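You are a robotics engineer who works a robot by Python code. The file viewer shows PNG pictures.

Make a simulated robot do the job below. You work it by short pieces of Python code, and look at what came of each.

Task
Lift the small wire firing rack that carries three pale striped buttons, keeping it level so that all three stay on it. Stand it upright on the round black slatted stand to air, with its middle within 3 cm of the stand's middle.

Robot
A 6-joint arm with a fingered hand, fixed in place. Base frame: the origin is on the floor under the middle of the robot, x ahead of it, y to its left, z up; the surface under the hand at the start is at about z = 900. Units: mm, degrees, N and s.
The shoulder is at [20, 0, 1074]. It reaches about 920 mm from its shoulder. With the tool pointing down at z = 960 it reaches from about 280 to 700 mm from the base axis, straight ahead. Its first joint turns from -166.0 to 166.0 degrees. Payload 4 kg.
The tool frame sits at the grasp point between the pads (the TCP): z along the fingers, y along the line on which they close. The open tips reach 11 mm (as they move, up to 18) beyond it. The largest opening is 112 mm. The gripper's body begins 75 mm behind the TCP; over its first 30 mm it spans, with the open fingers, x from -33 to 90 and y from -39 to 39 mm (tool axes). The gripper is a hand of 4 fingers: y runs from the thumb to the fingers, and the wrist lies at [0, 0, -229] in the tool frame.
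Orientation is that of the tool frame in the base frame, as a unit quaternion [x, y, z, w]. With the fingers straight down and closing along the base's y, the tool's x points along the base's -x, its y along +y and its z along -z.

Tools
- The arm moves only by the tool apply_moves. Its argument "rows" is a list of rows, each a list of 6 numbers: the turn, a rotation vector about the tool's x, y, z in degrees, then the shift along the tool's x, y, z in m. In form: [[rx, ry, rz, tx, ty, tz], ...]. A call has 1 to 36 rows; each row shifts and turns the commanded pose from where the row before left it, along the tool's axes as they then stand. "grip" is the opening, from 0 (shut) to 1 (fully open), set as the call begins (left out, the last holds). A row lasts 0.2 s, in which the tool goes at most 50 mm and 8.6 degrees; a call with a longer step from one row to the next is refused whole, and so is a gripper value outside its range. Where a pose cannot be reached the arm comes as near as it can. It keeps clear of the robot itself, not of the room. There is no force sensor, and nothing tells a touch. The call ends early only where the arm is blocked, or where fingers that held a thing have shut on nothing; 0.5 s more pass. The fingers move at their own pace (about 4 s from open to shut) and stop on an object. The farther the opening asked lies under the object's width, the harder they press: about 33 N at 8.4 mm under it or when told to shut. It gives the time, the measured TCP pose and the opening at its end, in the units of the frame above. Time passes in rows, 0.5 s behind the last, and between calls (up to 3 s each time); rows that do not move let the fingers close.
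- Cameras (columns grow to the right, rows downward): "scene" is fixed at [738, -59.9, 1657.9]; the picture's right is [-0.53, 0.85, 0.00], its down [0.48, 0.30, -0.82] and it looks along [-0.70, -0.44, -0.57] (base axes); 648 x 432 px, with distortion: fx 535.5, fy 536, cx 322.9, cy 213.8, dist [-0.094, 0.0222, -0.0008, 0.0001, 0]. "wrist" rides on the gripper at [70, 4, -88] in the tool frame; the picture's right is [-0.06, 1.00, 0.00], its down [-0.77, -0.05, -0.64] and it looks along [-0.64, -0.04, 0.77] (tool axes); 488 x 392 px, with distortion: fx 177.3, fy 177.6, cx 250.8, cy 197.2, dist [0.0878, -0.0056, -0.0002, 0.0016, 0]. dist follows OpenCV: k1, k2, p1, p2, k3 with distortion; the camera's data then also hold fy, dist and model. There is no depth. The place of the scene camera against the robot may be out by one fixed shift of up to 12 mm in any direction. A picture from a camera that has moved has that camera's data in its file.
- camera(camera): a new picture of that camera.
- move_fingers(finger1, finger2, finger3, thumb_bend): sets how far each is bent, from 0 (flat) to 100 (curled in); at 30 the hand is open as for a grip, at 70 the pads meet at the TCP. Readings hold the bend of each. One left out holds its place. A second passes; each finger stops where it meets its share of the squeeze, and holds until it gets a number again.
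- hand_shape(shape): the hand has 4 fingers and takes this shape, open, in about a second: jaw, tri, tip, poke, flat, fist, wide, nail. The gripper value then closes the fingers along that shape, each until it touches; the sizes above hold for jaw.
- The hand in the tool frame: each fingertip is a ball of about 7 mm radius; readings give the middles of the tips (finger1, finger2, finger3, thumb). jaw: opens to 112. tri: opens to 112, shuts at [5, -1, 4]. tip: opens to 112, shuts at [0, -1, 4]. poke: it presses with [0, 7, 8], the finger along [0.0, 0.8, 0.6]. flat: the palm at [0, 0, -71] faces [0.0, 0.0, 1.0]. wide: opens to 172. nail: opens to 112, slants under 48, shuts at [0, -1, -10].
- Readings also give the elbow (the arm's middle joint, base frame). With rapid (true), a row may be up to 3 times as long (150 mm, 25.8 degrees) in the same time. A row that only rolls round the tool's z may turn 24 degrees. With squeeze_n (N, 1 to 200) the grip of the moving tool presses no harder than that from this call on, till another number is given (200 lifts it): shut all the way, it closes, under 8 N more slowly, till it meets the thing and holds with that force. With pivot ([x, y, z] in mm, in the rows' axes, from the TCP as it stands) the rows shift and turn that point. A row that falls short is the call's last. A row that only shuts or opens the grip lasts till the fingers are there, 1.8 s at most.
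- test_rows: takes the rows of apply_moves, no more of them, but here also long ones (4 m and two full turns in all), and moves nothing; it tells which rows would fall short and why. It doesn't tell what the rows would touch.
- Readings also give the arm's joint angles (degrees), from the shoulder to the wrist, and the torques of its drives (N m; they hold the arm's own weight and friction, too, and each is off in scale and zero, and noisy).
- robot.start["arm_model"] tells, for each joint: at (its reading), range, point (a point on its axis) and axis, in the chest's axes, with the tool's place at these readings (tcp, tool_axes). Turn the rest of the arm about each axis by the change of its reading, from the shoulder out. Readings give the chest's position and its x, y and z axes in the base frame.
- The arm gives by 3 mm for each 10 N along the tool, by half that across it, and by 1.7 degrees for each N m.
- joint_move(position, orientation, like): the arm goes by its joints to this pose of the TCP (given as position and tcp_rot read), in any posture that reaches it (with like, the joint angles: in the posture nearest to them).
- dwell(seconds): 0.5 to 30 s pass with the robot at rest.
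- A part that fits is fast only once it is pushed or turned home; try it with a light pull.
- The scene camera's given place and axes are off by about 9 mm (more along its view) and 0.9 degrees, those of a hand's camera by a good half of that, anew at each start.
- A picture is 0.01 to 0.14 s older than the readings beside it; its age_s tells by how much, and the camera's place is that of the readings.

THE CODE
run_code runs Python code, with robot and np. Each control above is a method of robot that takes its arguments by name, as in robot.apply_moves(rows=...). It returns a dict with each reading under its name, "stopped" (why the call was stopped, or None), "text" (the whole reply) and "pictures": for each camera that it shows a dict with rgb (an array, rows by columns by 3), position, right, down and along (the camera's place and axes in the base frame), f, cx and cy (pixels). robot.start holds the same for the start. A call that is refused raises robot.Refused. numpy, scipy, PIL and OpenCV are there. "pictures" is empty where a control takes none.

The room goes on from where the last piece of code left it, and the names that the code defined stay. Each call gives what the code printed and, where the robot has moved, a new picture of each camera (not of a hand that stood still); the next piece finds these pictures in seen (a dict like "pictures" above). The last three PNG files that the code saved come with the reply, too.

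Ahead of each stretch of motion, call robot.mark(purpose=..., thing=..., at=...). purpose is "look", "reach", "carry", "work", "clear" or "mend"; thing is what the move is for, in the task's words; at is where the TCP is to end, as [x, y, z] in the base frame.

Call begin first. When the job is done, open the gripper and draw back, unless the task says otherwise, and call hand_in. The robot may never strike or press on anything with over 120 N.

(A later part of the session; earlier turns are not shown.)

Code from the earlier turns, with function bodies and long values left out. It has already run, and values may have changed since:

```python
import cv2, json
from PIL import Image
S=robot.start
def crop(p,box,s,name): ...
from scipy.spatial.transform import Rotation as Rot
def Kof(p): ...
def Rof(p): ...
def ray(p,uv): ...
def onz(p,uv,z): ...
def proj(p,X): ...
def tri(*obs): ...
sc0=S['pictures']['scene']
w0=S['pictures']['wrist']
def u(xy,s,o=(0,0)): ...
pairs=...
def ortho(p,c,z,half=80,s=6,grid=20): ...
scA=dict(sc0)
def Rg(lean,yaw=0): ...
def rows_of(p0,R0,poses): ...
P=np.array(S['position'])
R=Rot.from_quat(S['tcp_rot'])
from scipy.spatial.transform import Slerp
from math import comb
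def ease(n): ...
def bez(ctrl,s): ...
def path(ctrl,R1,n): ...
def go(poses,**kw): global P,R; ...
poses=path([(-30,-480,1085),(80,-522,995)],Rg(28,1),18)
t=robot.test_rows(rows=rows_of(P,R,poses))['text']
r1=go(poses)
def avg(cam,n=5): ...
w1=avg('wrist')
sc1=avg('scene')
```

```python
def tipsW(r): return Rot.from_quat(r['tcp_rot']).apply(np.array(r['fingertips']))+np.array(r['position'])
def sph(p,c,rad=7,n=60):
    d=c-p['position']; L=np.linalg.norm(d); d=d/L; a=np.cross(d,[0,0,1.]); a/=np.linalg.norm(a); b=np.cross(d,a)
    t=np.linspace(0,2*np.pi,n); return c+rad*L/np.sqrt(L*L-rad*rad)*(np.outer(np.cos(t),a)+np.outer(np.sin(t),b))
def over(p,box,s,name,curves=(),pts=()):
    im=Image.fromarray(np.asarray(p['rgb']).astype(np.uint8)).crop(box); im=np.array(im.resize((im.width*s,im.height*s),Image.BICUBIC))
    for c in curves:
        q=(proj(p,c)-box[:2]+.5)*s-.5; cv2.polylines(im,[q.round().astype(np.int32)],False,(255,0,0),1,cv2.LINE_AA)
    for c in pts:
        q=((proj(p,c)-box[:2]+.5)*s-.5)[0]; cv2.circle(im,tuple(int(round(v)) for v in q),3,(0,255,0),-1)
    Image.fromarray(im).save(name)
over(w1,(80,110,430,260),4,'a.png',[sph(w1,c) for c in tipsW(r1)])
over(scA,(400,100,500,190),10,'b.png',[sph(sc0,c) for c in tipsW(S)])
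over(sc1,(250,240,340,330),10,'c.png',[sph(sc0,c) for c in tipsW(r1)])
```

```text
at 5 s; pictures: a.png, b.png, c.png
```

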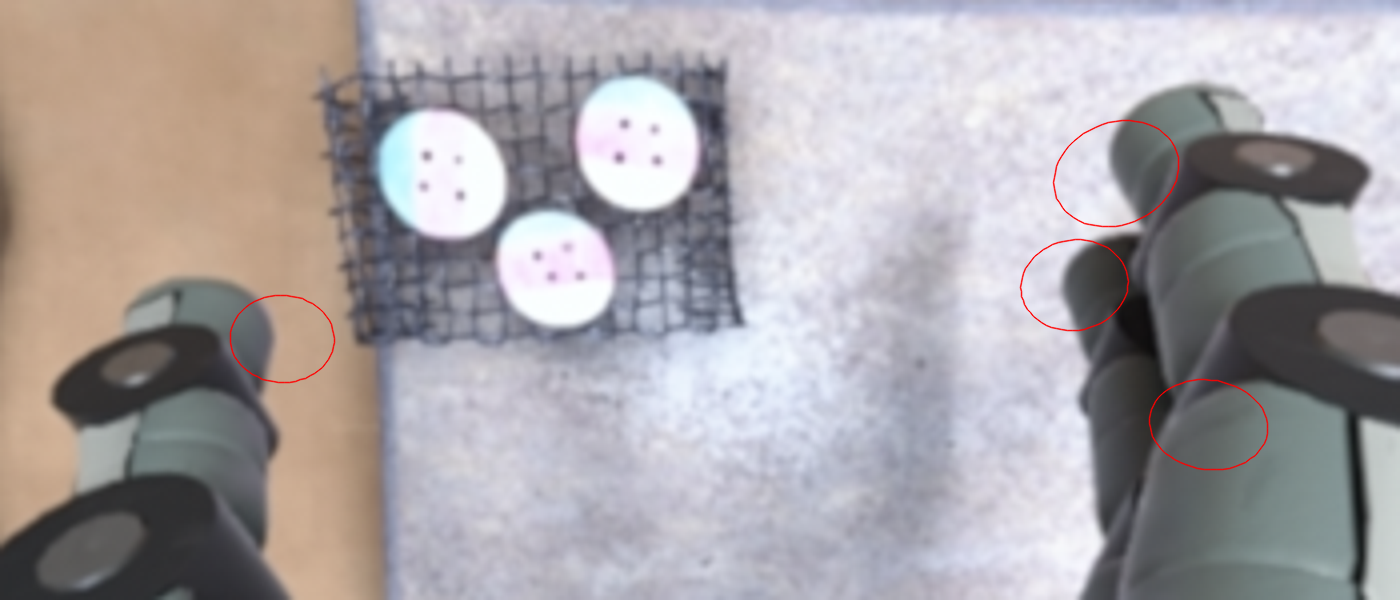

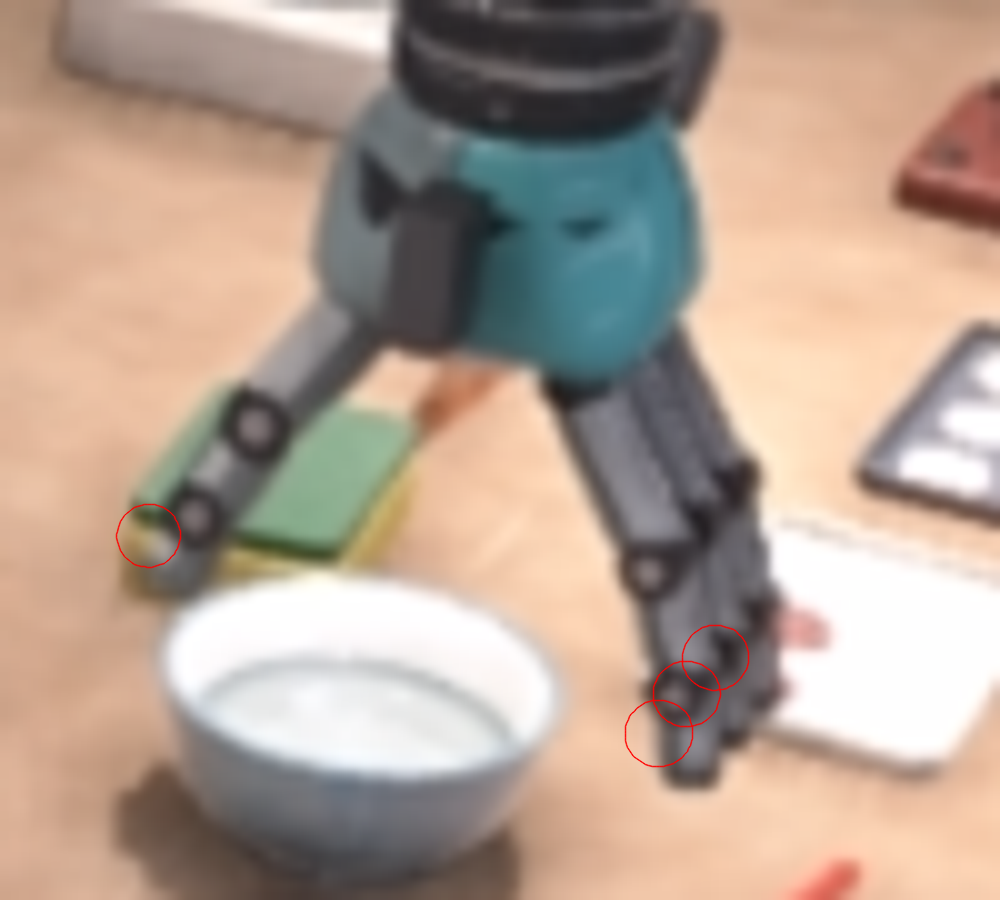

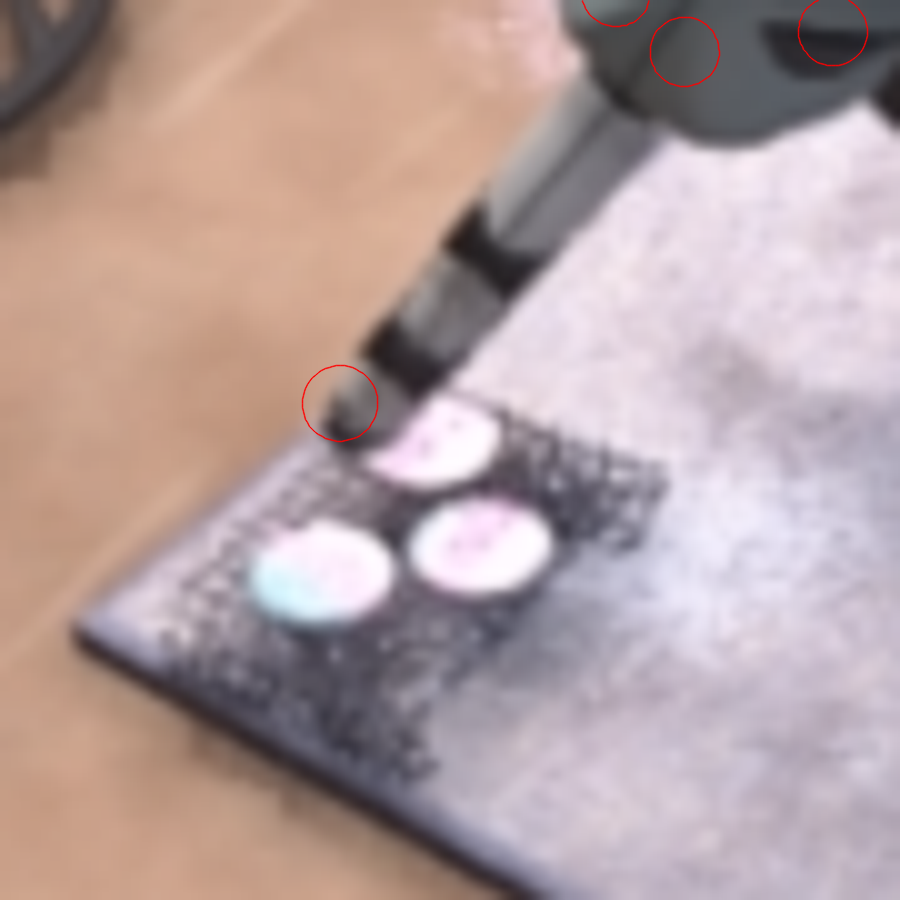

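```python
def tiles(lst,name,h=10,s=12):
    T=[]
    for lab,p,uv in lst:
        x,y=uv; M=np.array([[1/s,0,x-h+.5/s],[0,1/s,y-h+.5/s]])
        im=cv2.warpAffine(np.asarray(p['rgb']).astype(np.uint8),M,(2*h*s,2*h*s),flags=cv2.INTER_CUBIC|cv2.WARP_INVERSE_MAP)
        cv2.drawMarker(im,(h*s,h*s),(255,0,0),0,12,1); cv2.putText(im,lab,(3,14),0,.5,(255,0,0),1); T.append(im)
    while len(T)%6: T.append(T[0]*0)
    Image.fromarray(np.vstack([np.hstack(T[i:i+6]) for i in range(0,len(T),6)])).save(name)
V={'s':scA,'w0':w0,'w1':w1}
O={k:{'s':u(a,2),'w0':u(b,3)} for k,(a,b) in pairs.items()}
o1=(150,95)
O['slabD']['w1']=u((167,68),9,o1); O['slabC']['w1']=u((534,1105),3)
O['b1']['w1']=u((806,457),9,o1);O['b2']['w1']=u((620,740),9,o1);O['b3']['w1']=u((366,527),9,o1)
O['slabD']['s']=u((122,424),10,(245,260))
O['b1']['s']=u((480,241),10,(245,260));O['b2']['s']=u((531,346),10,(245,260));O['b3']['s']=u((372,374),10,(245,260))
O['b1']['w0']=u((363,371),16,(170,240));O['b2']['w0']=u((562,428),16,(170,240));O['b3']['w0']=u((458,514),16,(170,240))
O['kink1']={'s':u((494,692),2),'w1':u((220,487),3),'w0':u((643,851),3)}
O['crotch']={'s':u((524,736),2),'w1':u((168,675),3),'w0':u((686,865),3)}
tiles([(k+' '+v,V[v],uv) for k in O for v,uv in O[k].items()],'a.png')
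```

```text
at 5 s; pictures: a.png
```

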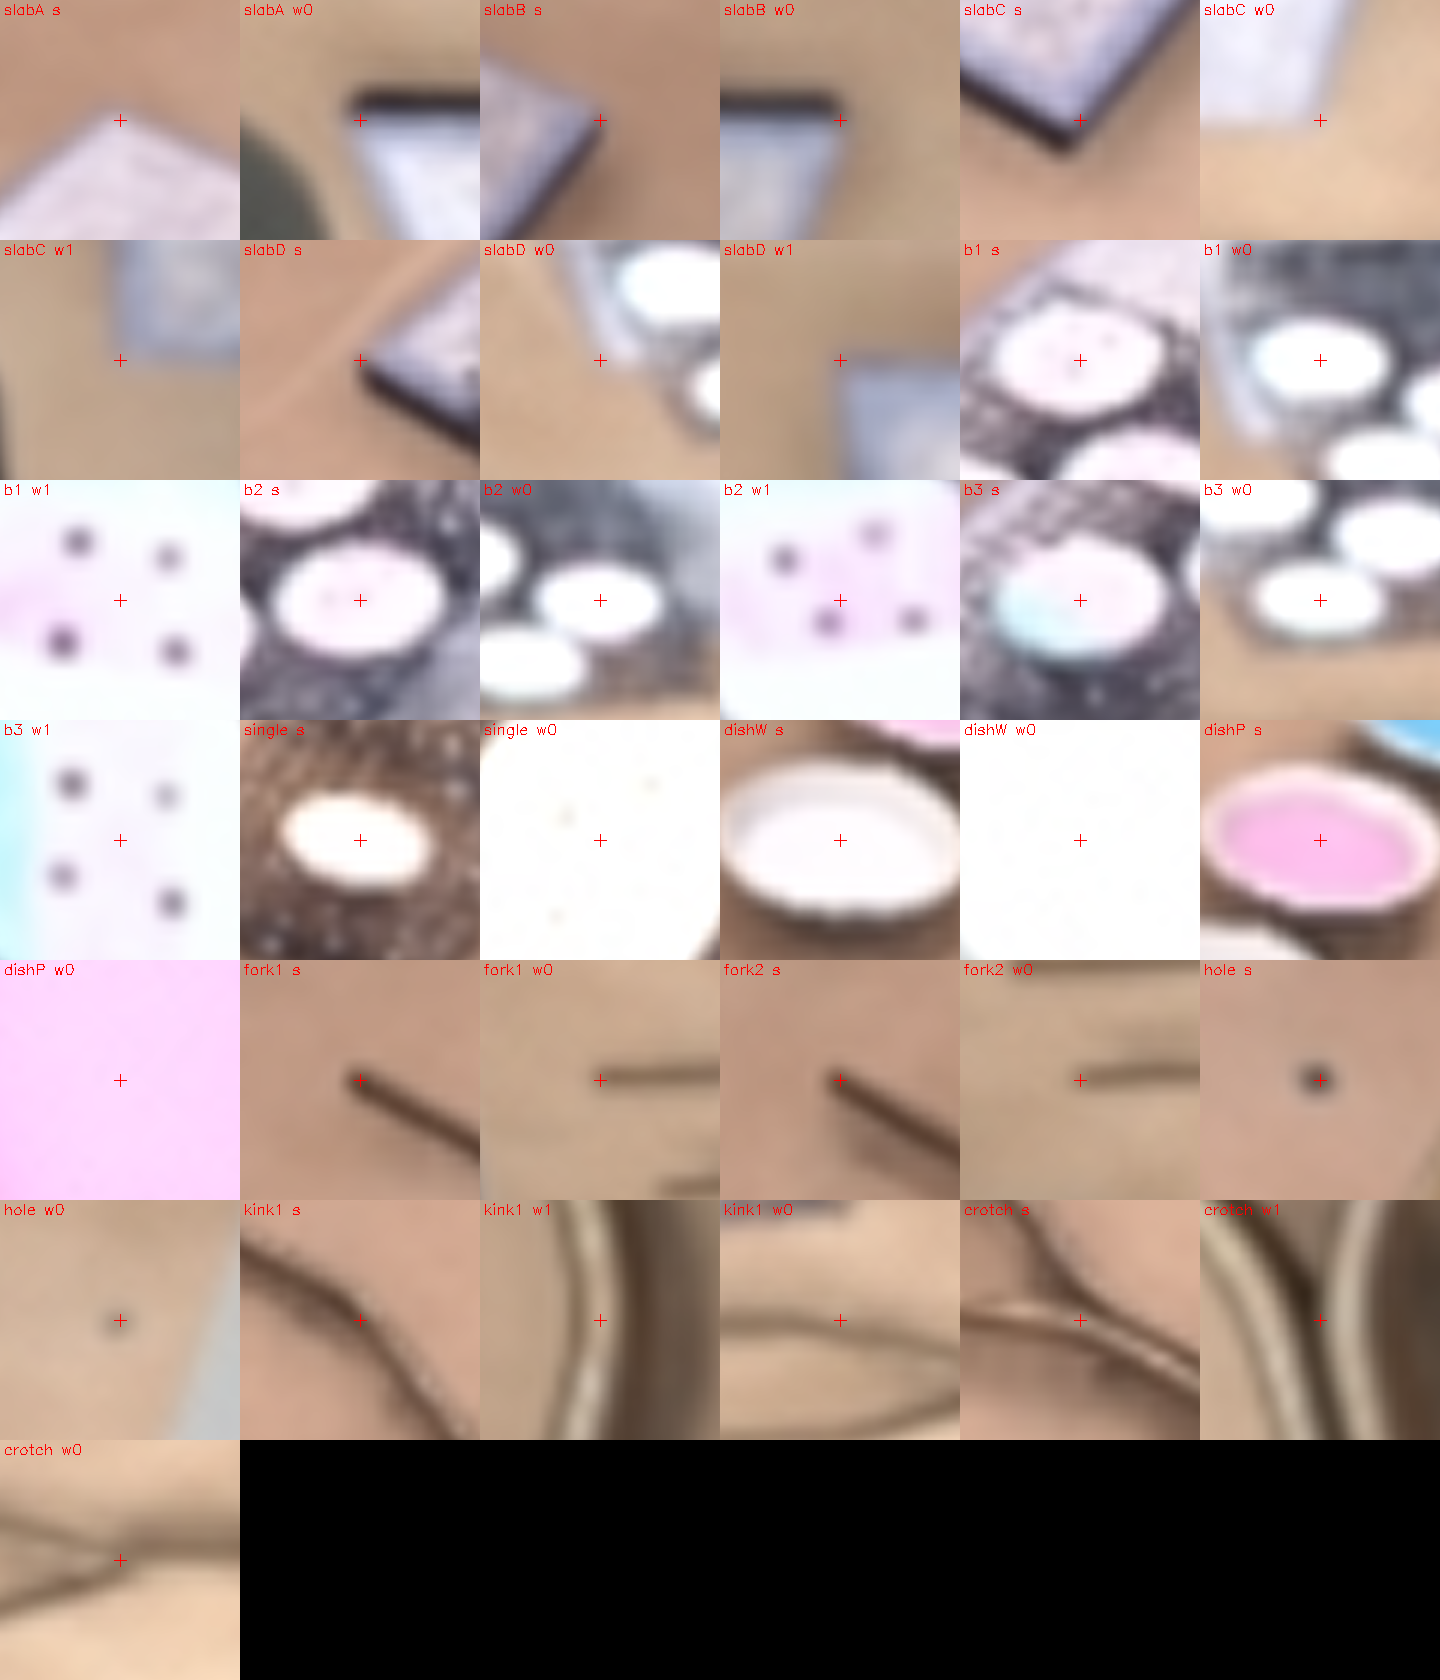

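```python
from scipy.optimize import least_squares
def nud(k,v,dx,dy): O[k][v]=(O[k][v][0]+dx/12,O[k][v][1]+dy/12)
nud('slabA','s',-3,-24);nud('slabA','w0',-15,-4);nud('slabB','s',5,-5);nud('slabB','w0',10,-3);nud('slabC','s',-6,14);nud('slabC','w0',2,10);nud('slabC','w1',-8,6);nud('slabD','w0',6,6);nud('hole','s',-3,0);nud('hole','w0',-3,3);nud('fork1','s',-8,-3);nud('fork1','w0',0,-3);nud('fork2','s',-6,-2);nud('fork2','w0',3,-3);nud('single','s',-4,0);nud('kink1','w0',-50,2)
def corr(p,d):
    q=dict(p); R0=Rot.from_matrix(Rof(p)); M=(R0*Rot.from_rotvec(np.radians(d[3:6]))).as_matrix()
    q['position']=p['position']+R0.apply(d[:3]); q['right'],q['down'],q['along']=M.T
    if len(d)>6: q['f']=p['f']*(1+d[6]/100); q['fy']=p['fy']*(1+d[6]/100)
    return q
SIG={'kink1':1.5,'crotch':1.5,'dishW':1,'dishP':1,'single':.8}
# known 3D points: (view, X, uv, sigma)
T0=tipsW(S);T1=tipsW(r1)
KS=[('s',T0[3],u((174,568),10,(400,100)),.8),('s',T0[2],u((690,757),10,(400,100)),.8),('s',T1[3],u((360,415),10,(250,240)),.8)]
KW=[('w1',T1[3],u((207,332),4,(80,110)),2),('w1',T1[0],u((1185,148),4,(80,110)),2),('w1',T1[1],u((1125,287),4,(80,110)),2)]
def BA(K,fs=1.0,show=True):
    names=list(O); wv=[v for v in V if v!='s']
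    X0=np.array([tri(*[(V[v],uv) for v,uv in O[k].items()])[0] for k in names])
    n0=14+6*len(wv)
    def cams(x):
        C={'s':corr(V['s'],x[:7])}
        for i,v in enumerate(wv): C[v]=corr(corr(V[v],x[7:14]),x[14+6*i:20+6*i])
        return C
    def f(x):
        C=cams(x); X=dict(zip(names,x[n0:].reshape(-1,3))); r=[x[:7]/[7,7,10,.6,.6,.6,fs],x[7:14]/[3,3,5,.35,.35,.35,fs],x[14:n0]/np.tile([.5,.5,.5,.12,.12,.12],len(wv))]
        for k in names:
            for v,uv in O[k].items(): r.append((proj(C[v],X[k])[0]-uv)/SIG.get(k,.4))
        for v,Y,uv,s in K: r.append((proj(C[v],Y)[0]-uv)/s)
        z=np.array([X['slab'+c][2] for c in 'ABCD']); r.append((z-z.mean())/.2)
        z=np.array([X['b'+c][2] for c in '123']); r.append((z-z.mean())/.3)
        return np.concatenate(r)
    s=least_squares(f,np.r_[np.zeros(n0),X0.ravel()]); x=s.x; sd=np.sqrt(np.diag(np.linalg.inv(s.jac.T@s.jac)))
    C=cams(x); X=dict(zip(names,x[n0:].reshape(-1,3)))
    print('cost',round(2*s.cost,1),'dof',len(s.fun)-len(x),'\n scene',x[:7].round(2),'\n wrist',x[7:14].round(2),sd[7:14].round(2))
    if show:
        for i,k in enumerate(names): print(k,X[k].round(1),sd[n0+3*i:n0+3*i+3].round(1),{v:(proj(C[v],X[k])[0]-uv).round(1).tolist() for v,uv in O[k].items()})
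        for v,Y,uv,s_ in KS+KW: print(v,(proj(C[v],Y)[0]-uv).round(1))
    return C,X
np.set_printoptions(suppress=True,linewidth=160)
C,X=BA(KS); C2,X2=BA(KS+KW)
```

```text
cost 26.7 dof 42 
 scene [-4.52 -3.34  0.6   0.03 -0.06 -0.52 -0.12] 
 wrist [ 2.91  1.71 11.75  0.08  0.36 -0.03  0.18] [1.36 1.39 1.94 0.19 0.21 0.21 0.64]
slabA [-151.9 -565.7  909.5] [1.3 1.4 1.6] {'s': [-0.1, 0.5], 'w0': [-0.1, -0.2]}
slabB [-127.2 -263.9  909.4] [1.3 1.1 1.6] {'s': [0.1, -0.4], 'w0': [0.0, 0.3]}
slabC [ 175.8 -287.2  909.5] [1.4 1.3 1.6] {'s': [0.1, 0.1], 'w0': [-0.0, -0.2], 'w1': [-0.0, -0.1]}
slabD [ 150.7 -590.   909.4] [1.3 1.6 1.6] {'s': [0.1, -0.4], 'w0': [0.0, -0.1], 'w1': [-0.1, 0.0]}
b1 [  85.3 -548.8  929.1] [1.1 1.3 1.6] {'s': [-0.3, -0.3], 'w0': [0.1, -0.1], 'w1': [0.0, 0.1]}
b2 [ 105.7 -521.9  929.1] [1.1 1.2 1.6] {'s': [-0.2, 0.0], 'w0': [0.1, 0.1], 'w1': [0.1, 0.0]}
b3 [ 129.2 -543.6  929.2] [1.2 1.3 1.6] {'s': [-0.2, -0.1], 'w0': [0.3, -0.1], 'w1': [0.0, -0.0]}
single [-300.5 -289.3  919.9] [1.4 1.5 2.6] {'s': [0.5, -0.1], 'w0': [-0.2, 0.0]}
dishW [-261.7 -449.6  914.9] [1.7 1.7 3.1] {'s': [0.2, 0.1], 'w0': [-0.1, 0.1]}
dishP [-328.3 -456.   914.4] [1.5 1.8 3.6] {'s': [0.1, 0.1], 'w0': [-0.1, 0.0]}
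fork1 [ 248.1 -677.9  903.2] [1.9 2.3 2. ] {'s': [0.1, 0.1], 'w0': [-0.1, 0.1]}
fork2 [ 305.5 -677.5  907.6] [2.  2.4 2.1] {'s': [0.1, 0.1], 'w0': [-0.2, 0.1]}
hole [  97.9 -219.8  901.6] [1.7 1.3 1.9] {'s': [-0.1, -0.0], 'w0': [0.1, -0.0]}
kink1 [ 250.6 -538.   906.6] [2.5 2.  2.6] {'s': [-1.1, -0.5], 'w1': [0.3, 0.1], 'w0': [1.1, 0.6]}
crotch [ 277.3 -477.4  911.3] [2.5 1.9 2.3] {'s': [1.1, -0.1], 'w1': [-0.2, -1.2], 'w0': [2.5, 0.7]}
s [ 0.4 -0.6]
s [-0.2  0.8]
s [0.3 0.4]
w1 [-0.2 -1.5]
w1 [-10.6  -2.6]
w1 [-8.2 -5.2]
cost 38.9 dof 48 
 scene [-3.88 -2.67 -1.01 -0.01 -0.17 -0.58 -0.3 ] 
 wrist [ 1.15 -0.19 14.83 -0.04  0.43 -0.22 -0.28] [0.93 0.79 1.19 0.19 0.18 0.19 0.59]
slabA [-151.2 -567.   907.3] [1.1 1.2 1.2] {'s': [-0.0, 0.6], 'w0': [-0.1, -0.2]}
slabB [-127.5 -264.6  907.2] [1.2 1.  1.2] {'s': [-0.0, -0.5], 'w0': [0.2, 0.3]}
slabC [ 176.9 -287.2  907.3] [1.1 1.2 1.2] {'s': [-0.0, 0.2], 'w0': [-0.2, -0.2], 'w1': [0.1, 0.0]}
slabD [ 152.6 -590.6  907.3] [0.9 1.  1.2] {'s': [0.3, -0.2], 'w0': [0.1, -0.2], 'w1': [-0.1, -0.1]}
b1 [  87.2 -549.7  927.3] [0.6 0.7 1.3] {'s': [-0.4, -0.1], 'w0': [0.1, 0.1], 'w1': [0.1, 0.1]}
b2 [ 107.4 -522.9  927.3] [0.7 0.7 1.3] {'s': [-0.3, 0.1], 'w0': [-0.0, 0.2], 'w1': [0.2, 0.1]}
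b3 [ 130.9 -544.5  927.3] [0.8 0.7 1.3] {'s': [-0.2, -0.0], 'w0': [0.3, -0.1], 'w1': [0.0, -0.0]}
single [-300.6 -291.   917.6] [1.3 1.4 2.4] {'s': [-0.0, 0.0], 'w0': [0.0, -0.0]}
dishW [-261.5 -451.   913.1] [1.5 1.6 3. ] {'s': [0.2, 0.1], 'w0': [-0.1, 0.0]}
dishP [-327.7 -457.4  913. ] [1.3 1.7 3.5] {'s': [0.0, 0.0], 'w0': [-0.0, 0.0]}
fork1 [ 250.7 -678.8  901.7] [1.5 1.7 1.8] {'s': [0.1, 0.1], 'w0': [-0.1, 0.1]}
fork2 [ 308.3 -678.2  906.2] [1.7 1.8 1.9] {'s': [0.1, 0.1], 'w0': [-0.2, 0.1]}
hole [  98.4 -219.6  899.4] [1.5 1.3 1.5] {'s': [-0.1, -0.0], 'w0': [0.1, -0.0]}
kink1 [ 252.2 -538.4  904.5] [2.3 1.6 2.4] {'s': [-0.8, -0.4], 'w1': [0.2, 0.0], 'w0': [1.1, 0.3]}
crotch [ 278.8 -477.7  909.1] [2.3 1.6 2.1] {'s': [1.2, -0.1], 'w1': [-0.3, -1.2], 'w0': [2.4, 0.4]}
s [ 1. -1.]
s [0.2 0.4]
s [ 1.1 -0.5]
w1 [0.  0.9]
w1 [-2.2 -0.3]
w1 [-1.6 -2.2]
at 5 s; pictures: none, as the robot has not moved
```

```python
Image.fromarray(ortho(C2['w1'],(110,-537),925.5,half=60,s=8,grid=10)).save('a.png')
Image.fromarray(ortho(C2['s'],(115,-532),925.5,half=60,s=8,grid=10)).save('b.png')
Image.fromarray(ortho(C2['s'],(28,-782),917,half=120,s=4)).save('c.png')
print(C2['w1']['position'])
```

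```text
[  74.03349187 -537.58256891 1089.79252197]
at 5 s; pictures: a.png, b.png, c.png
```

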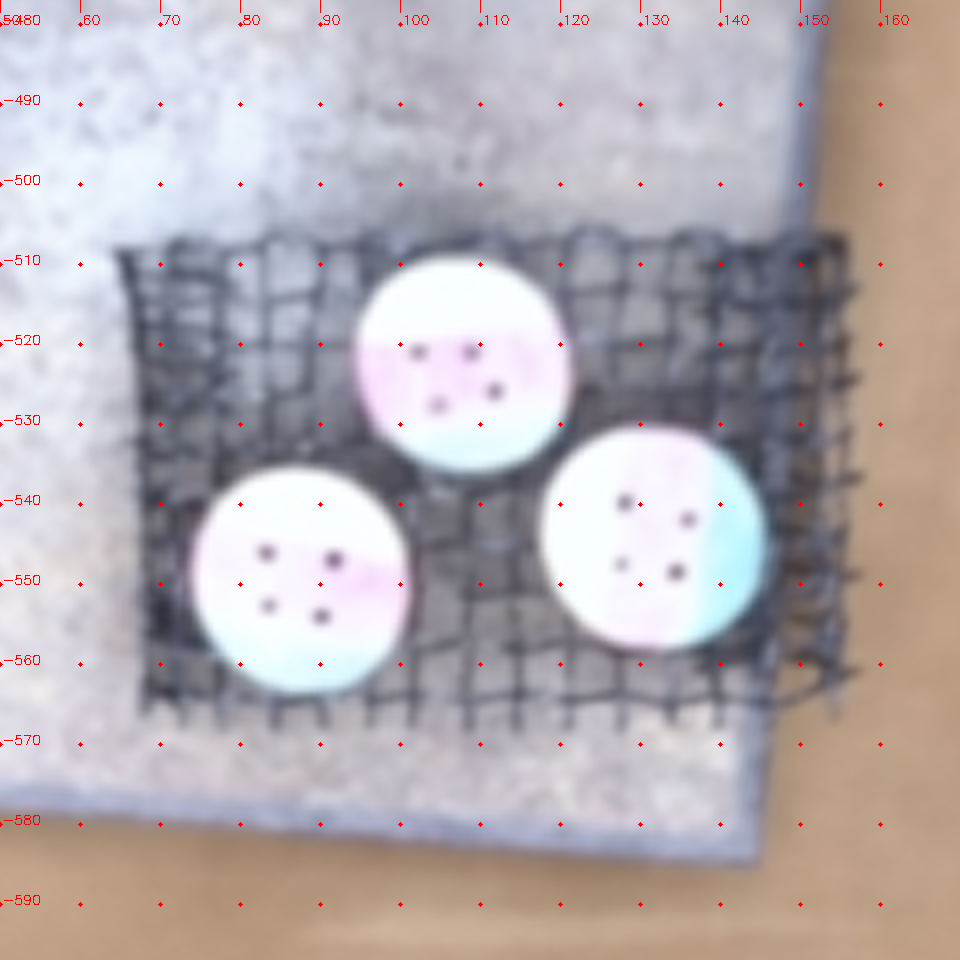

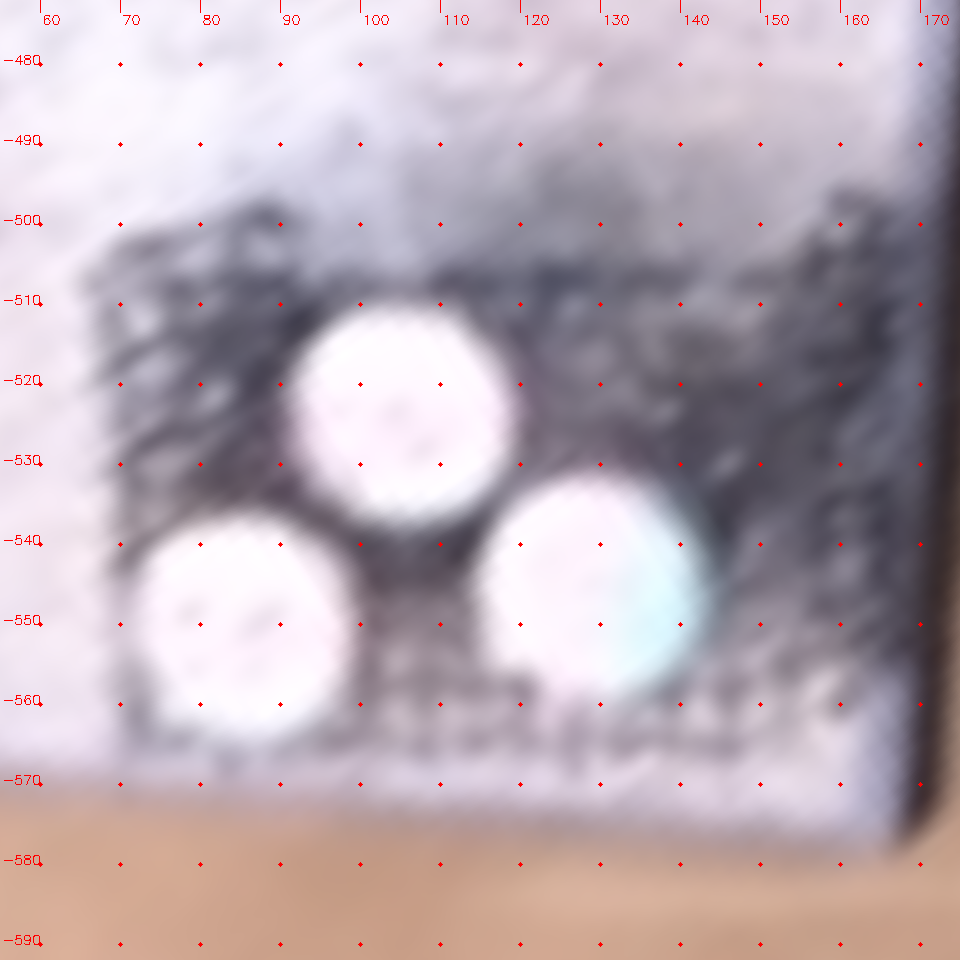

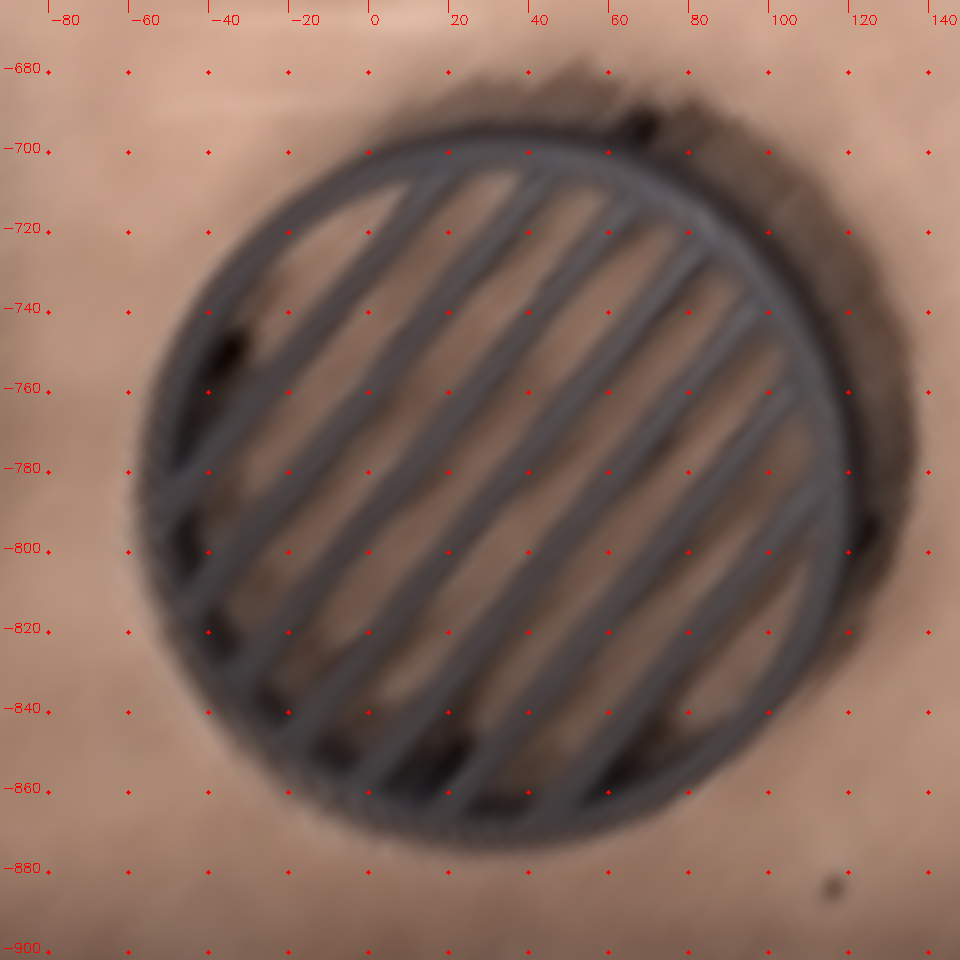

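```python
robot.mark(purpose='reach',thing='wire firing rack with three buttons',at=[110,-533.5,923])
r2=go(path([(108,-532,980),(110,-533.5,960),(110,-533.5,926)],Rg(27,.5),8))
w2=avg('wrist'); sc2=avg('scene')
crop(w2,(0,0,488,392),3,'a.png'); crop(sc2,(235,240,345,340),9,'b.png')
```

```text
aim [ 110.  -533.5  926. ] [-0.6906  0.6846 -0.1658 -0.1643]
None
t: 6.8
position: [109.5, -534.6, 924.0]
tcp_rot: [0.69, -0.685, 0.166, 0.167]
opening: 112.0
shape: tri
bend: [30.0, 30.0, 9.0, 30.0]
fingertips: [[19.1, 61.4, 4.8], [0.6, 61.4, 4.9], [-18.1, 79.8, -4.4], [-0.4, -63.9, 2.5]]
joint angles: [77.3, 35.4, 0.0, 114.4, 5.8, 3.6, 100.6]
joint torques: [2.02, -18.94, -1.0, -3.59, 0.22, -0.22, -0.1]
elbow: [75.7, -246.4, 1369.5]
joints allow a turn about the tool's z of: [70.0, -270.0]
chest position: [-0.3, -1.0, 1075.0]
chest axes: [[1.0, 0.0, 0.0], [0.0, 1.0, 0.0], [0.0, 0.0, 1.0]]
at 7 s; pictures: scene, wrist, a.png, b.png
```

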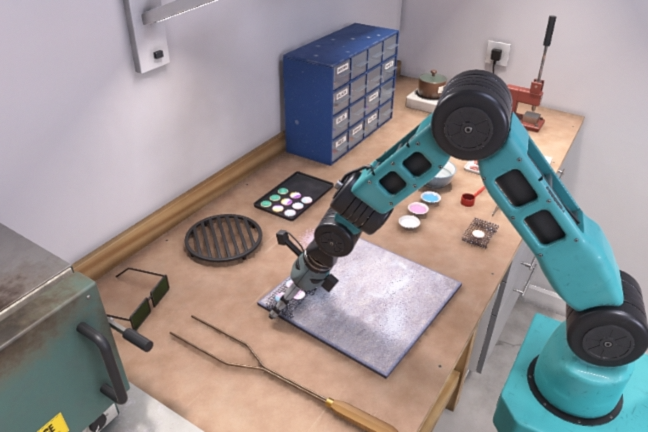

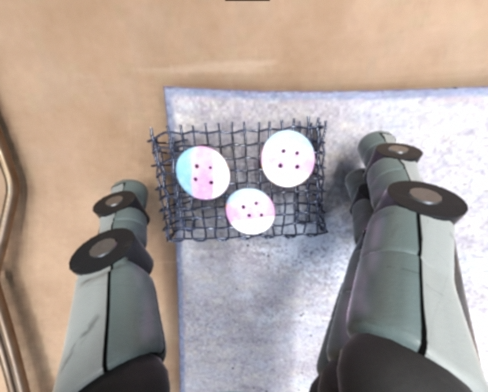

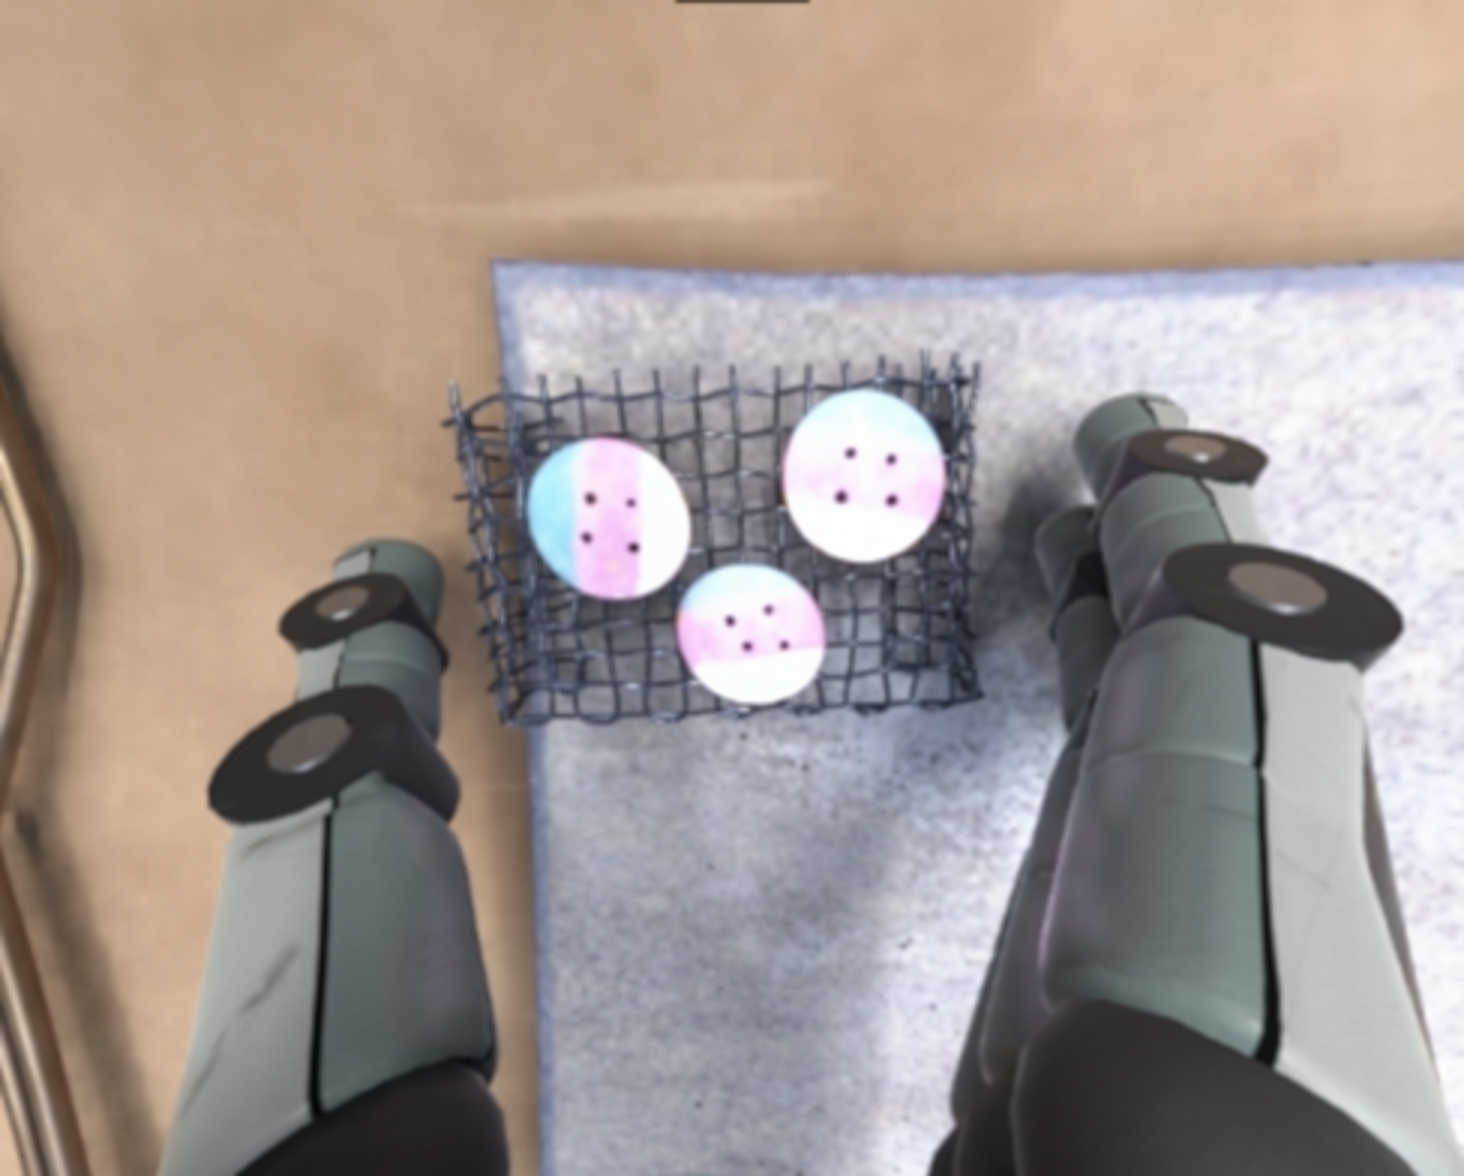

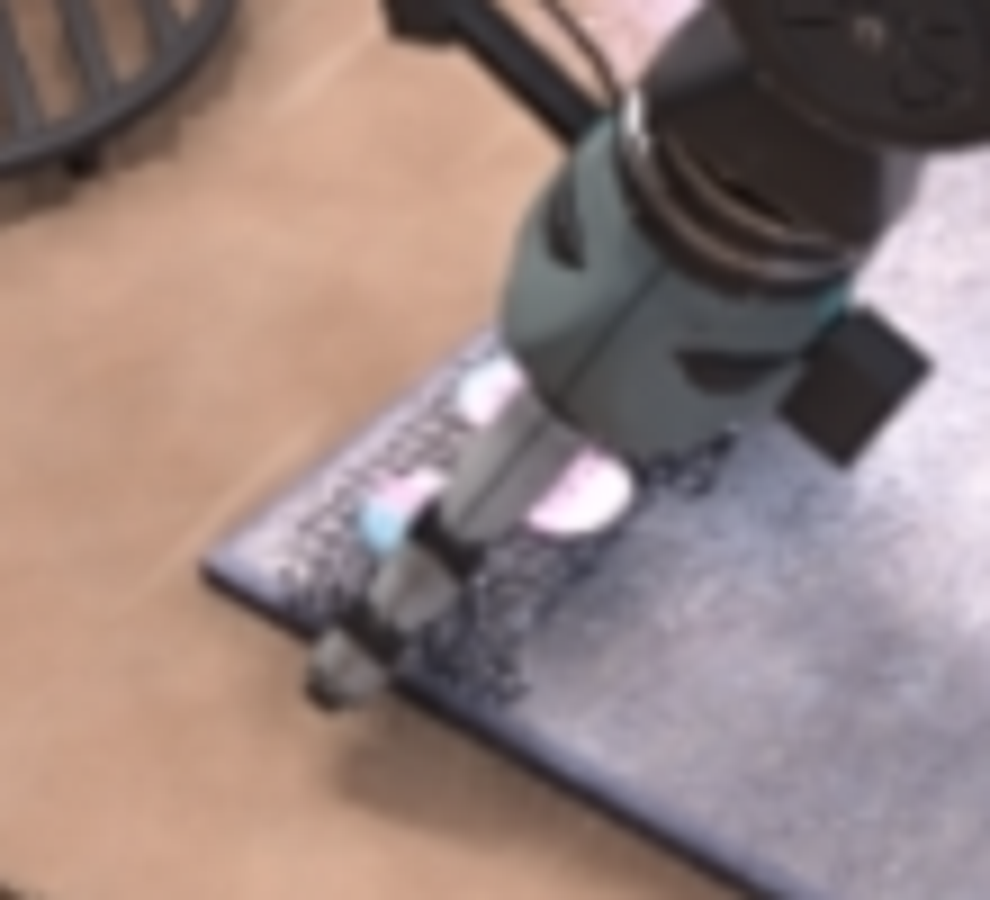

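```python
V['w2']=w2
def dark(p,uv,h=2):
    g=np.asarray(p['rgb']).astype(float)[...,2]; x,y=uv
    for i in range(4):
        xi,yi=int(round(x)),int(round(y)); w=g[yi-h:yi+h+1,xi-h:xi+h+1]; w=np.clip(w.max()-w-8,0,None)
        yy,xx=np.mgrid[yi-h:yi+h+1,xi-h:xi+h+1]; x,y=(w*xx).sum()/w.sum(),(w*yy).sum()/w.sum()
    return (x,y)
h1=[(775,413),(842,425),(764,489),(848,495),(579,710),(646,691),(611,756),(676,755),(330,485),(401,494),(323,553),(405,573)]
h2=[(850,453),(891,459),(841,497),(891,500),(730,621),(768,610),(747,646),(784,645),(590,498),(630,502),(586,538),(633,547)]
for i,(a,b) in enumerate(zip(h1,h2)):
    O['h%d'%i]={'w1':dark(w1,u(a,9,o1)),'w2':dark(w2,u(b,3),3)}; SIG['h%d'%i]=.15
O['slabD']['w2']=u((491,258),3)
O['b1']['w2']=u((864,478),3);O['b2']['w2']=u((751,635),3);O['b3']['w2']=u((610,520),3)
O['kink1']['w2']=u((36,570),3)
T2=tipsW(r2); KS.append(('s',T2[3],u((343,675),9,(235,240)),.8))
C,X=BA(KS,show=False); print(X['slabD'],X['b1'],X['h0'])
C2,X2=BA(KS+KW)
Image.fromarray(ortho(C2['w2'],(110,-537),925.5,half=70,s=8,grid=10)).save('a.png')
crop(w2,(135,105,345,255),7,'b.png')
print(T2.round(1),C2['w2']['position'])
```

```text
cost 33.1 dof 66 
 scene [-4.4  -3.89 -0.65 -0.01 -0.09 -0.48 -0.23] 
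 wrist [ 3.3   1.4  12.88  0.11  0.28 -0.06 -0.19] [1.21 1.24 1.56 0.17 0.19 0.2  0.56]
[ 151.28609892 -590.94925009  908.77219883] [  85.65388672 -549.23200976  928.57961676] [  88.21940641 -553.38059052  930.05902226]
cost 44.9 dof 72 
 scene [-4.14 -3.14 -0.78 -0.02 -0.16 -0.54 -0.35] 
 wrist [ 1.72  0.15 14.95 -0.01  0.35 -0.21 -0.38] [0.77 0.69 1.01 0.16 0.17 0.19 0.53]
slabA [-151.2 -567.1  907.4] [1.  1.1 1. ] {'s': [-0.0, 0.6], 'w0': [-0.1, -0.2]}
slabB [-127.3 -264.6  907.3] [1.2 1.  1. ] {'s': [-0.0, -0.5], 'w0': [0.2, 0.3]}
slabC [ 177.1 -287.5  907.4] [1.  1.1 1. ] {'s': [-0.1, 0.2], 'w0': [-0.2, -0.2], 'w1': [0.1, 0.1]}
slabD [ 152.7 -591.1  907.4] [0.8 0.8 1. ] {'s': [0.2, -0.2], 'w0': [0.1, -0.2], 'w1': [-0.2, -0.3], 'w2': [0.0, 0.2]}
b1 [  87.3 -549.8  927.4] [0.6 0.6 1. ] {'s': [-0.4, -0.1], 'w0': [0.1, 0.1], 'w1': [-0.1, 0.2], 'w2': [0.1, -0.1]}
b2 [ 107.5 -523.1  927.4] [0.6 0.6 1. ] {'s': [-0.3, 0.1], 'w0': [-0.0, 0.2], 'w1': [0.1, 0.1], 'w2': [0.1, 0.0]}
b3 [ 130.9 -544.7  927.4] [0.6 0.6 1. ] {'s': [-0.2, 0.0], 'w0': [0.3, -0.1], 'w1': [0.0, -0.1], 'w2': [0.0, 0.0]}
single [-300.4 -290.7  917.7] [1.2 1.3 2.3] {'s': [0.0, -0.0], 'w0': [-0.0, 0.0]}
dishW [-261.4 -450.8  913.1] [1.4 1.6 2.9] {'s': [0.2, 0.1], 'w0': [-0.1, 0.0]}
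dishP [-327.7 -457.2  913. ] [1.2 1.7 3.4] {'s': [0.1, 0.0], 'w0': [-0.0, 0.0]}
fork1 [ 250.7 -679.3  901.9] [1.4 1.5 1.6] {'s': [0.1, 0.1], 'w0': [-0.1, 0.1]}
fork2 [ 308.3 -678.7  906.4] [1.5 1.6 1.6] {'s': [0.1, 0.1], 'w0': [-0.2, 0.1]}
hole [  98.5 -219.7  899.4] [1.5 1.2 1.4] {'s': [-0.1, -0.0], 'w0': [0.1, -0.0]}
kink1 [ 252.1 -537.2  905.1] [2.1 1.1 1.9] {'s': [-0.2, -0.3], 'w1': [0.6, 1.6], 'w0': [1.5, 0.5], 'w2': [-0.3, -1.2]}
crotch [ 279.  -478.   909.4] [2.2 1.6 2. ] {'s': [1.2, -0.1], 'w1': [-0.3, -1.2], 'w0': [2.4, 0.5]}
h0 [  89.9 -553.9  928.7] [0.5 0.6 1.3] {'w1': [0.0, -0.0], 'w2': [-0.0, 0.0]}
h1 [  83.4 -552.6  929.2] [0.5 0.6 1.3] {'w1': [0.0, -0.0], 'w2': [-0.0, 0.0]}
h2 [  91.4 -547.   928.9] [0.5 0.6 1.3] {'w1': [0.0, -0.0], 'w2': [-0.0, 0.0]}
h3 [  83.2 -546.1  929.1] [0.5 0.6 1.3] {'w1': [-0.0, 0.0], 'w2': [0.0, -0.0]}
h4 [ 111.1 -526.4  929. ] [0.6 0.6 1.4] {'w1': [-0.0, 0.0], 'w2': [0.0, -0.0]}
h5 [ 104.3 -528.1  928.8] [0.5 0.6 1.3] {'w1': [-0.0, 0.0], 'w2': [0.0, -0.0]}
h6 [ 108.3 -521.5  928.9] [0.5 0.6 1.3] {'w1': [-0.0, 0.0], 'w2': [0.0, -0.0]}
h7 [ 101.7 -521.5  929.1] [0.5 0.6 1.3] {'w1': [-0.0, 0.0], 'w2': [0.0, -0.0]}
h8 [ 133.5 -548.5  928.6] [0.9 0.6 2. ] {'w1': [0.0, -0.0], 'w2': [-0.0, 0.0]}
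h9 [ 126.9 -547.6  928.2] [0.7 0.6 1.8] {'w1': [0.0, -0.0], 'w2': [-0.0, 0.0]}
h10 [ 134.7 -542.1  929.3] [0.8 0.6 1.8] {'w1': [0.0, -0.0], 'w2': [-0.0, 0.0]}
h11 [ 127.1 -540.   928.8] [0.7 0.6 1.6] {'w1': [0.0, -0.0], 'w2': [-0.0, 0.0]}
s [ 1. -1.]
s [0.1 0.4]
s [ 1.2 -0.4]
s [ 0.1 -0.5]
w1 [0.1 1. ]
w1 [-2.5 -0.4]
w1 [-1.8 -2.2]
[[  48.2 -554.2  928.7]
 [  48.1 -537.8  920.1]
 [  29.6 -517.   919.9]
 [ 173.4 -535.   921.4]] [ 103.96884043 -551.73040319 1019.39433564]
at 7 s; pictures: a.png, b.png
```

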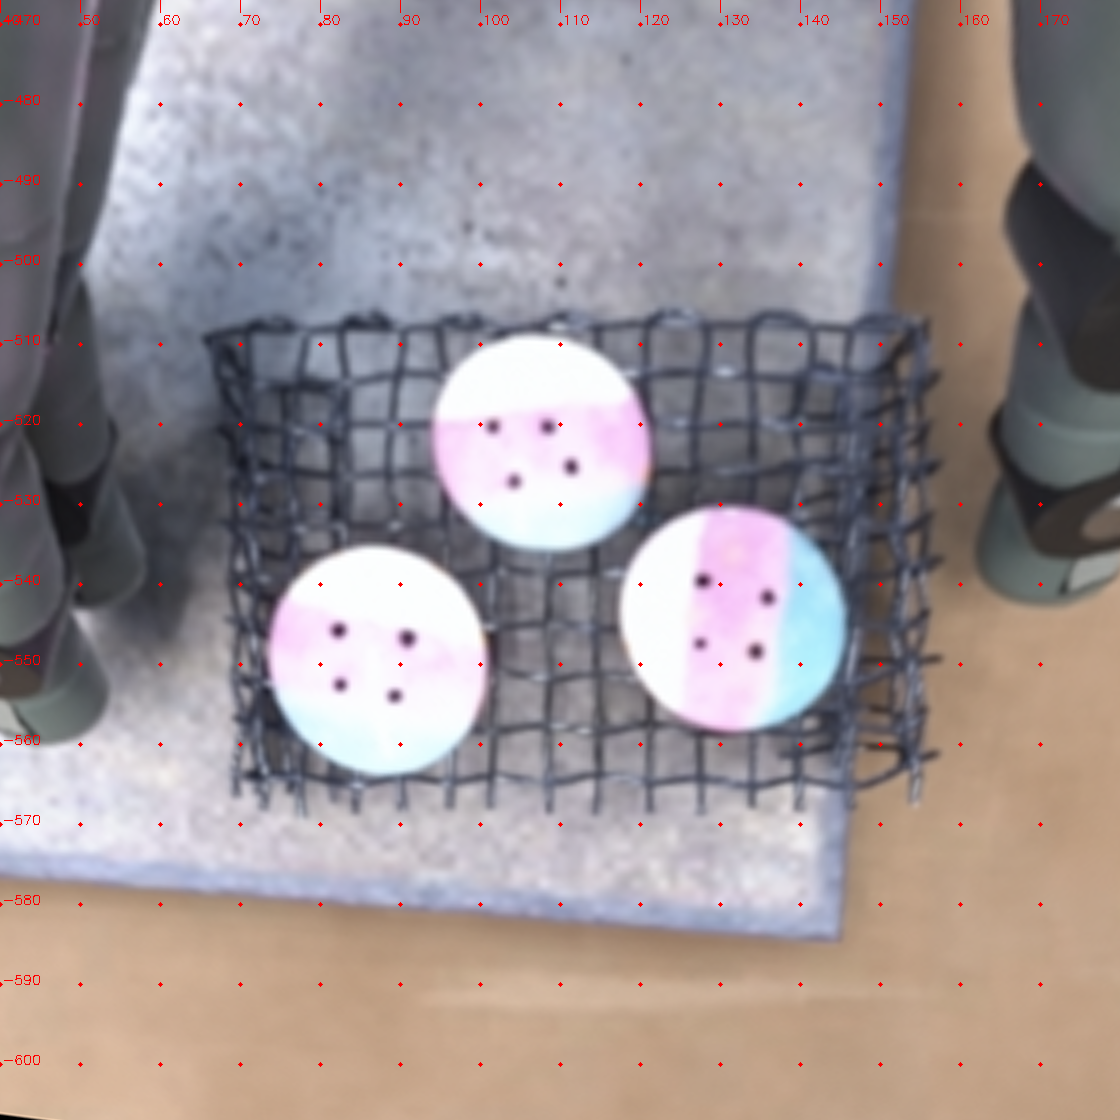

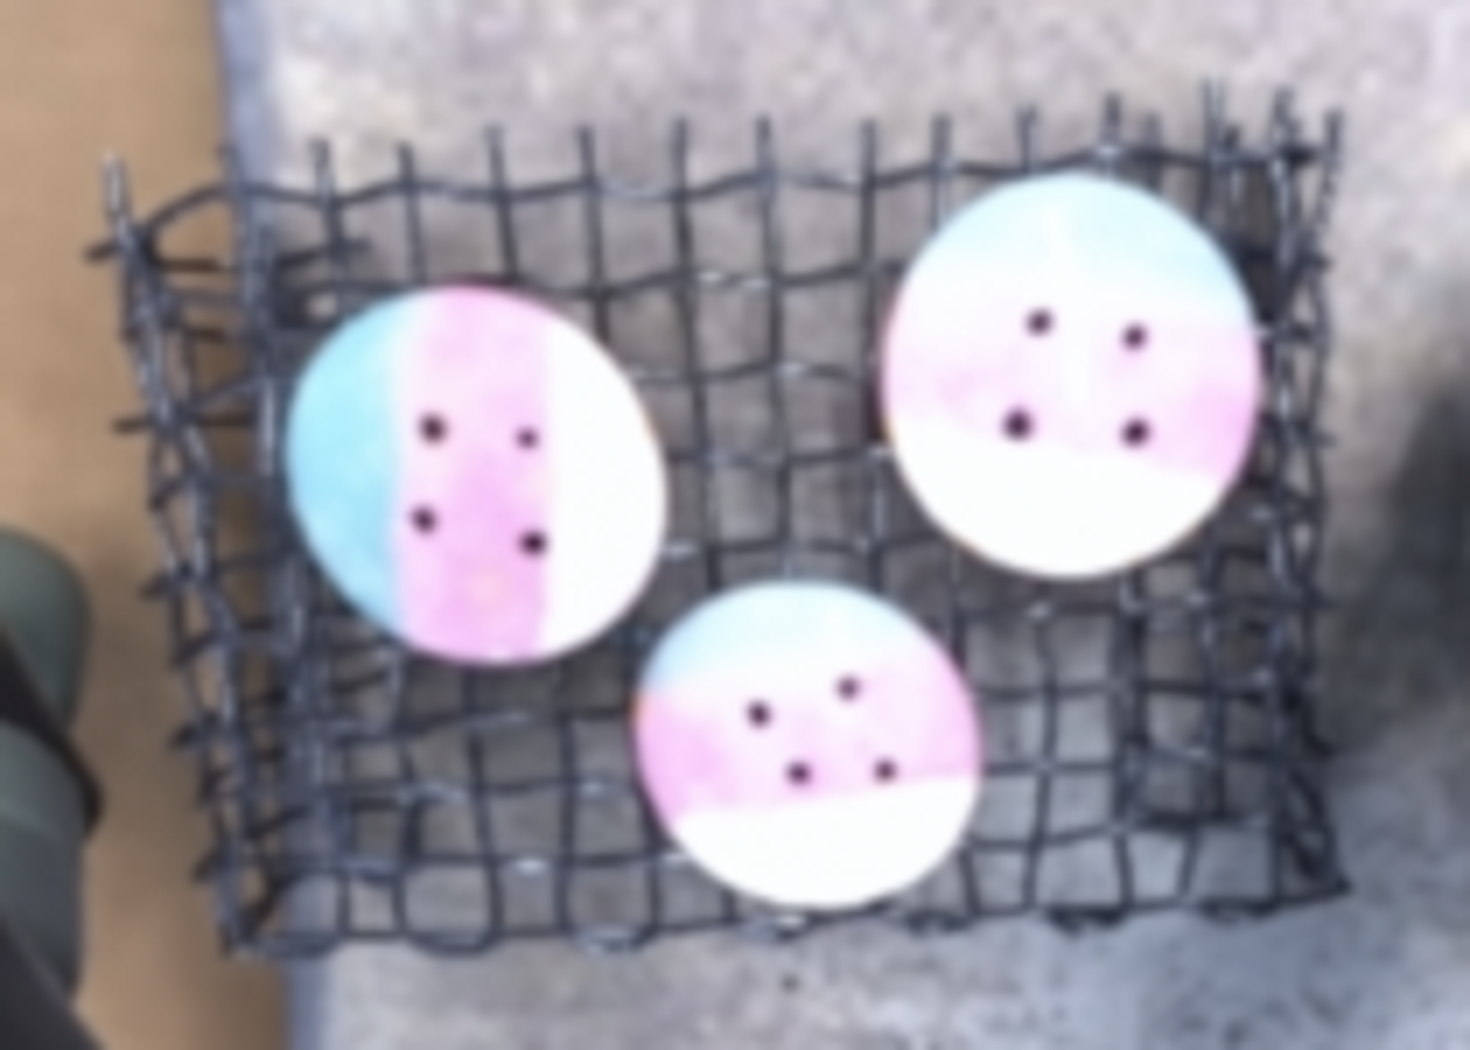

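```python
robot.mark(purpose='reach',thing='wire firing rack with three buttons',at=[111,-531,922.5])
G=np.array([111.2,-530.3,924.0])
r3=go(path([G],R,2)+[(G,R)]*5,grip=79/112,squeeze_n=10)
w3=avg('wrist'); sc3=avg('scene')
crop(w3,(0,0,488,392),3,'a.png'); crop(sc3,(235,240,345,340),9,'b.png')
print(tipsW(r3).round(1))
```

```text
aim [ 111.2 -530.3  924. ] [-0.6906  0.6846 -0.1658 -0.1643]
None
t: 8.7
position: [111.5, -531.2, 922.5]
tcp_rot: [0.69, -0.685, 0.167, 0.167]
opening: 87.6
shape: tri
bend: [41.0, 39.0, 17.0, 38.0]
fingertips: [[18.7, 47.6, 5.6], [-0.2, 49.1, 4.9], [-18.8, 73.0, -0.7], [-0.3, -52.8, 2.6]]
joint angles: [76.9, 35.3, 0.0, 115.2, 6.0, 2.9, 101.0]
joint torques: [1.15, -18.21, -0.97, -2.98, 0.12, 0.09, -0.08]
elbow: [76.6, -247.5, 1368.1]
joints allow a turn about the tool's z of: [70.0, -270.0]
chest position: [-0.3, -1.0, 1075.0]
chest axes: [[1.0, 0.0, 0.0], [0.0, 1.0, 0.0], [0.0, 0.0, 1.0]]
[[  64.  -550.7  926.2]
 [  62.4 -533.6  918.1]
 [  38.4 -514.7  914.6]
 [ 164.3 -531.8  920. ]]
at 9 s; pictures: scene, wrist, a.png, b.png
```

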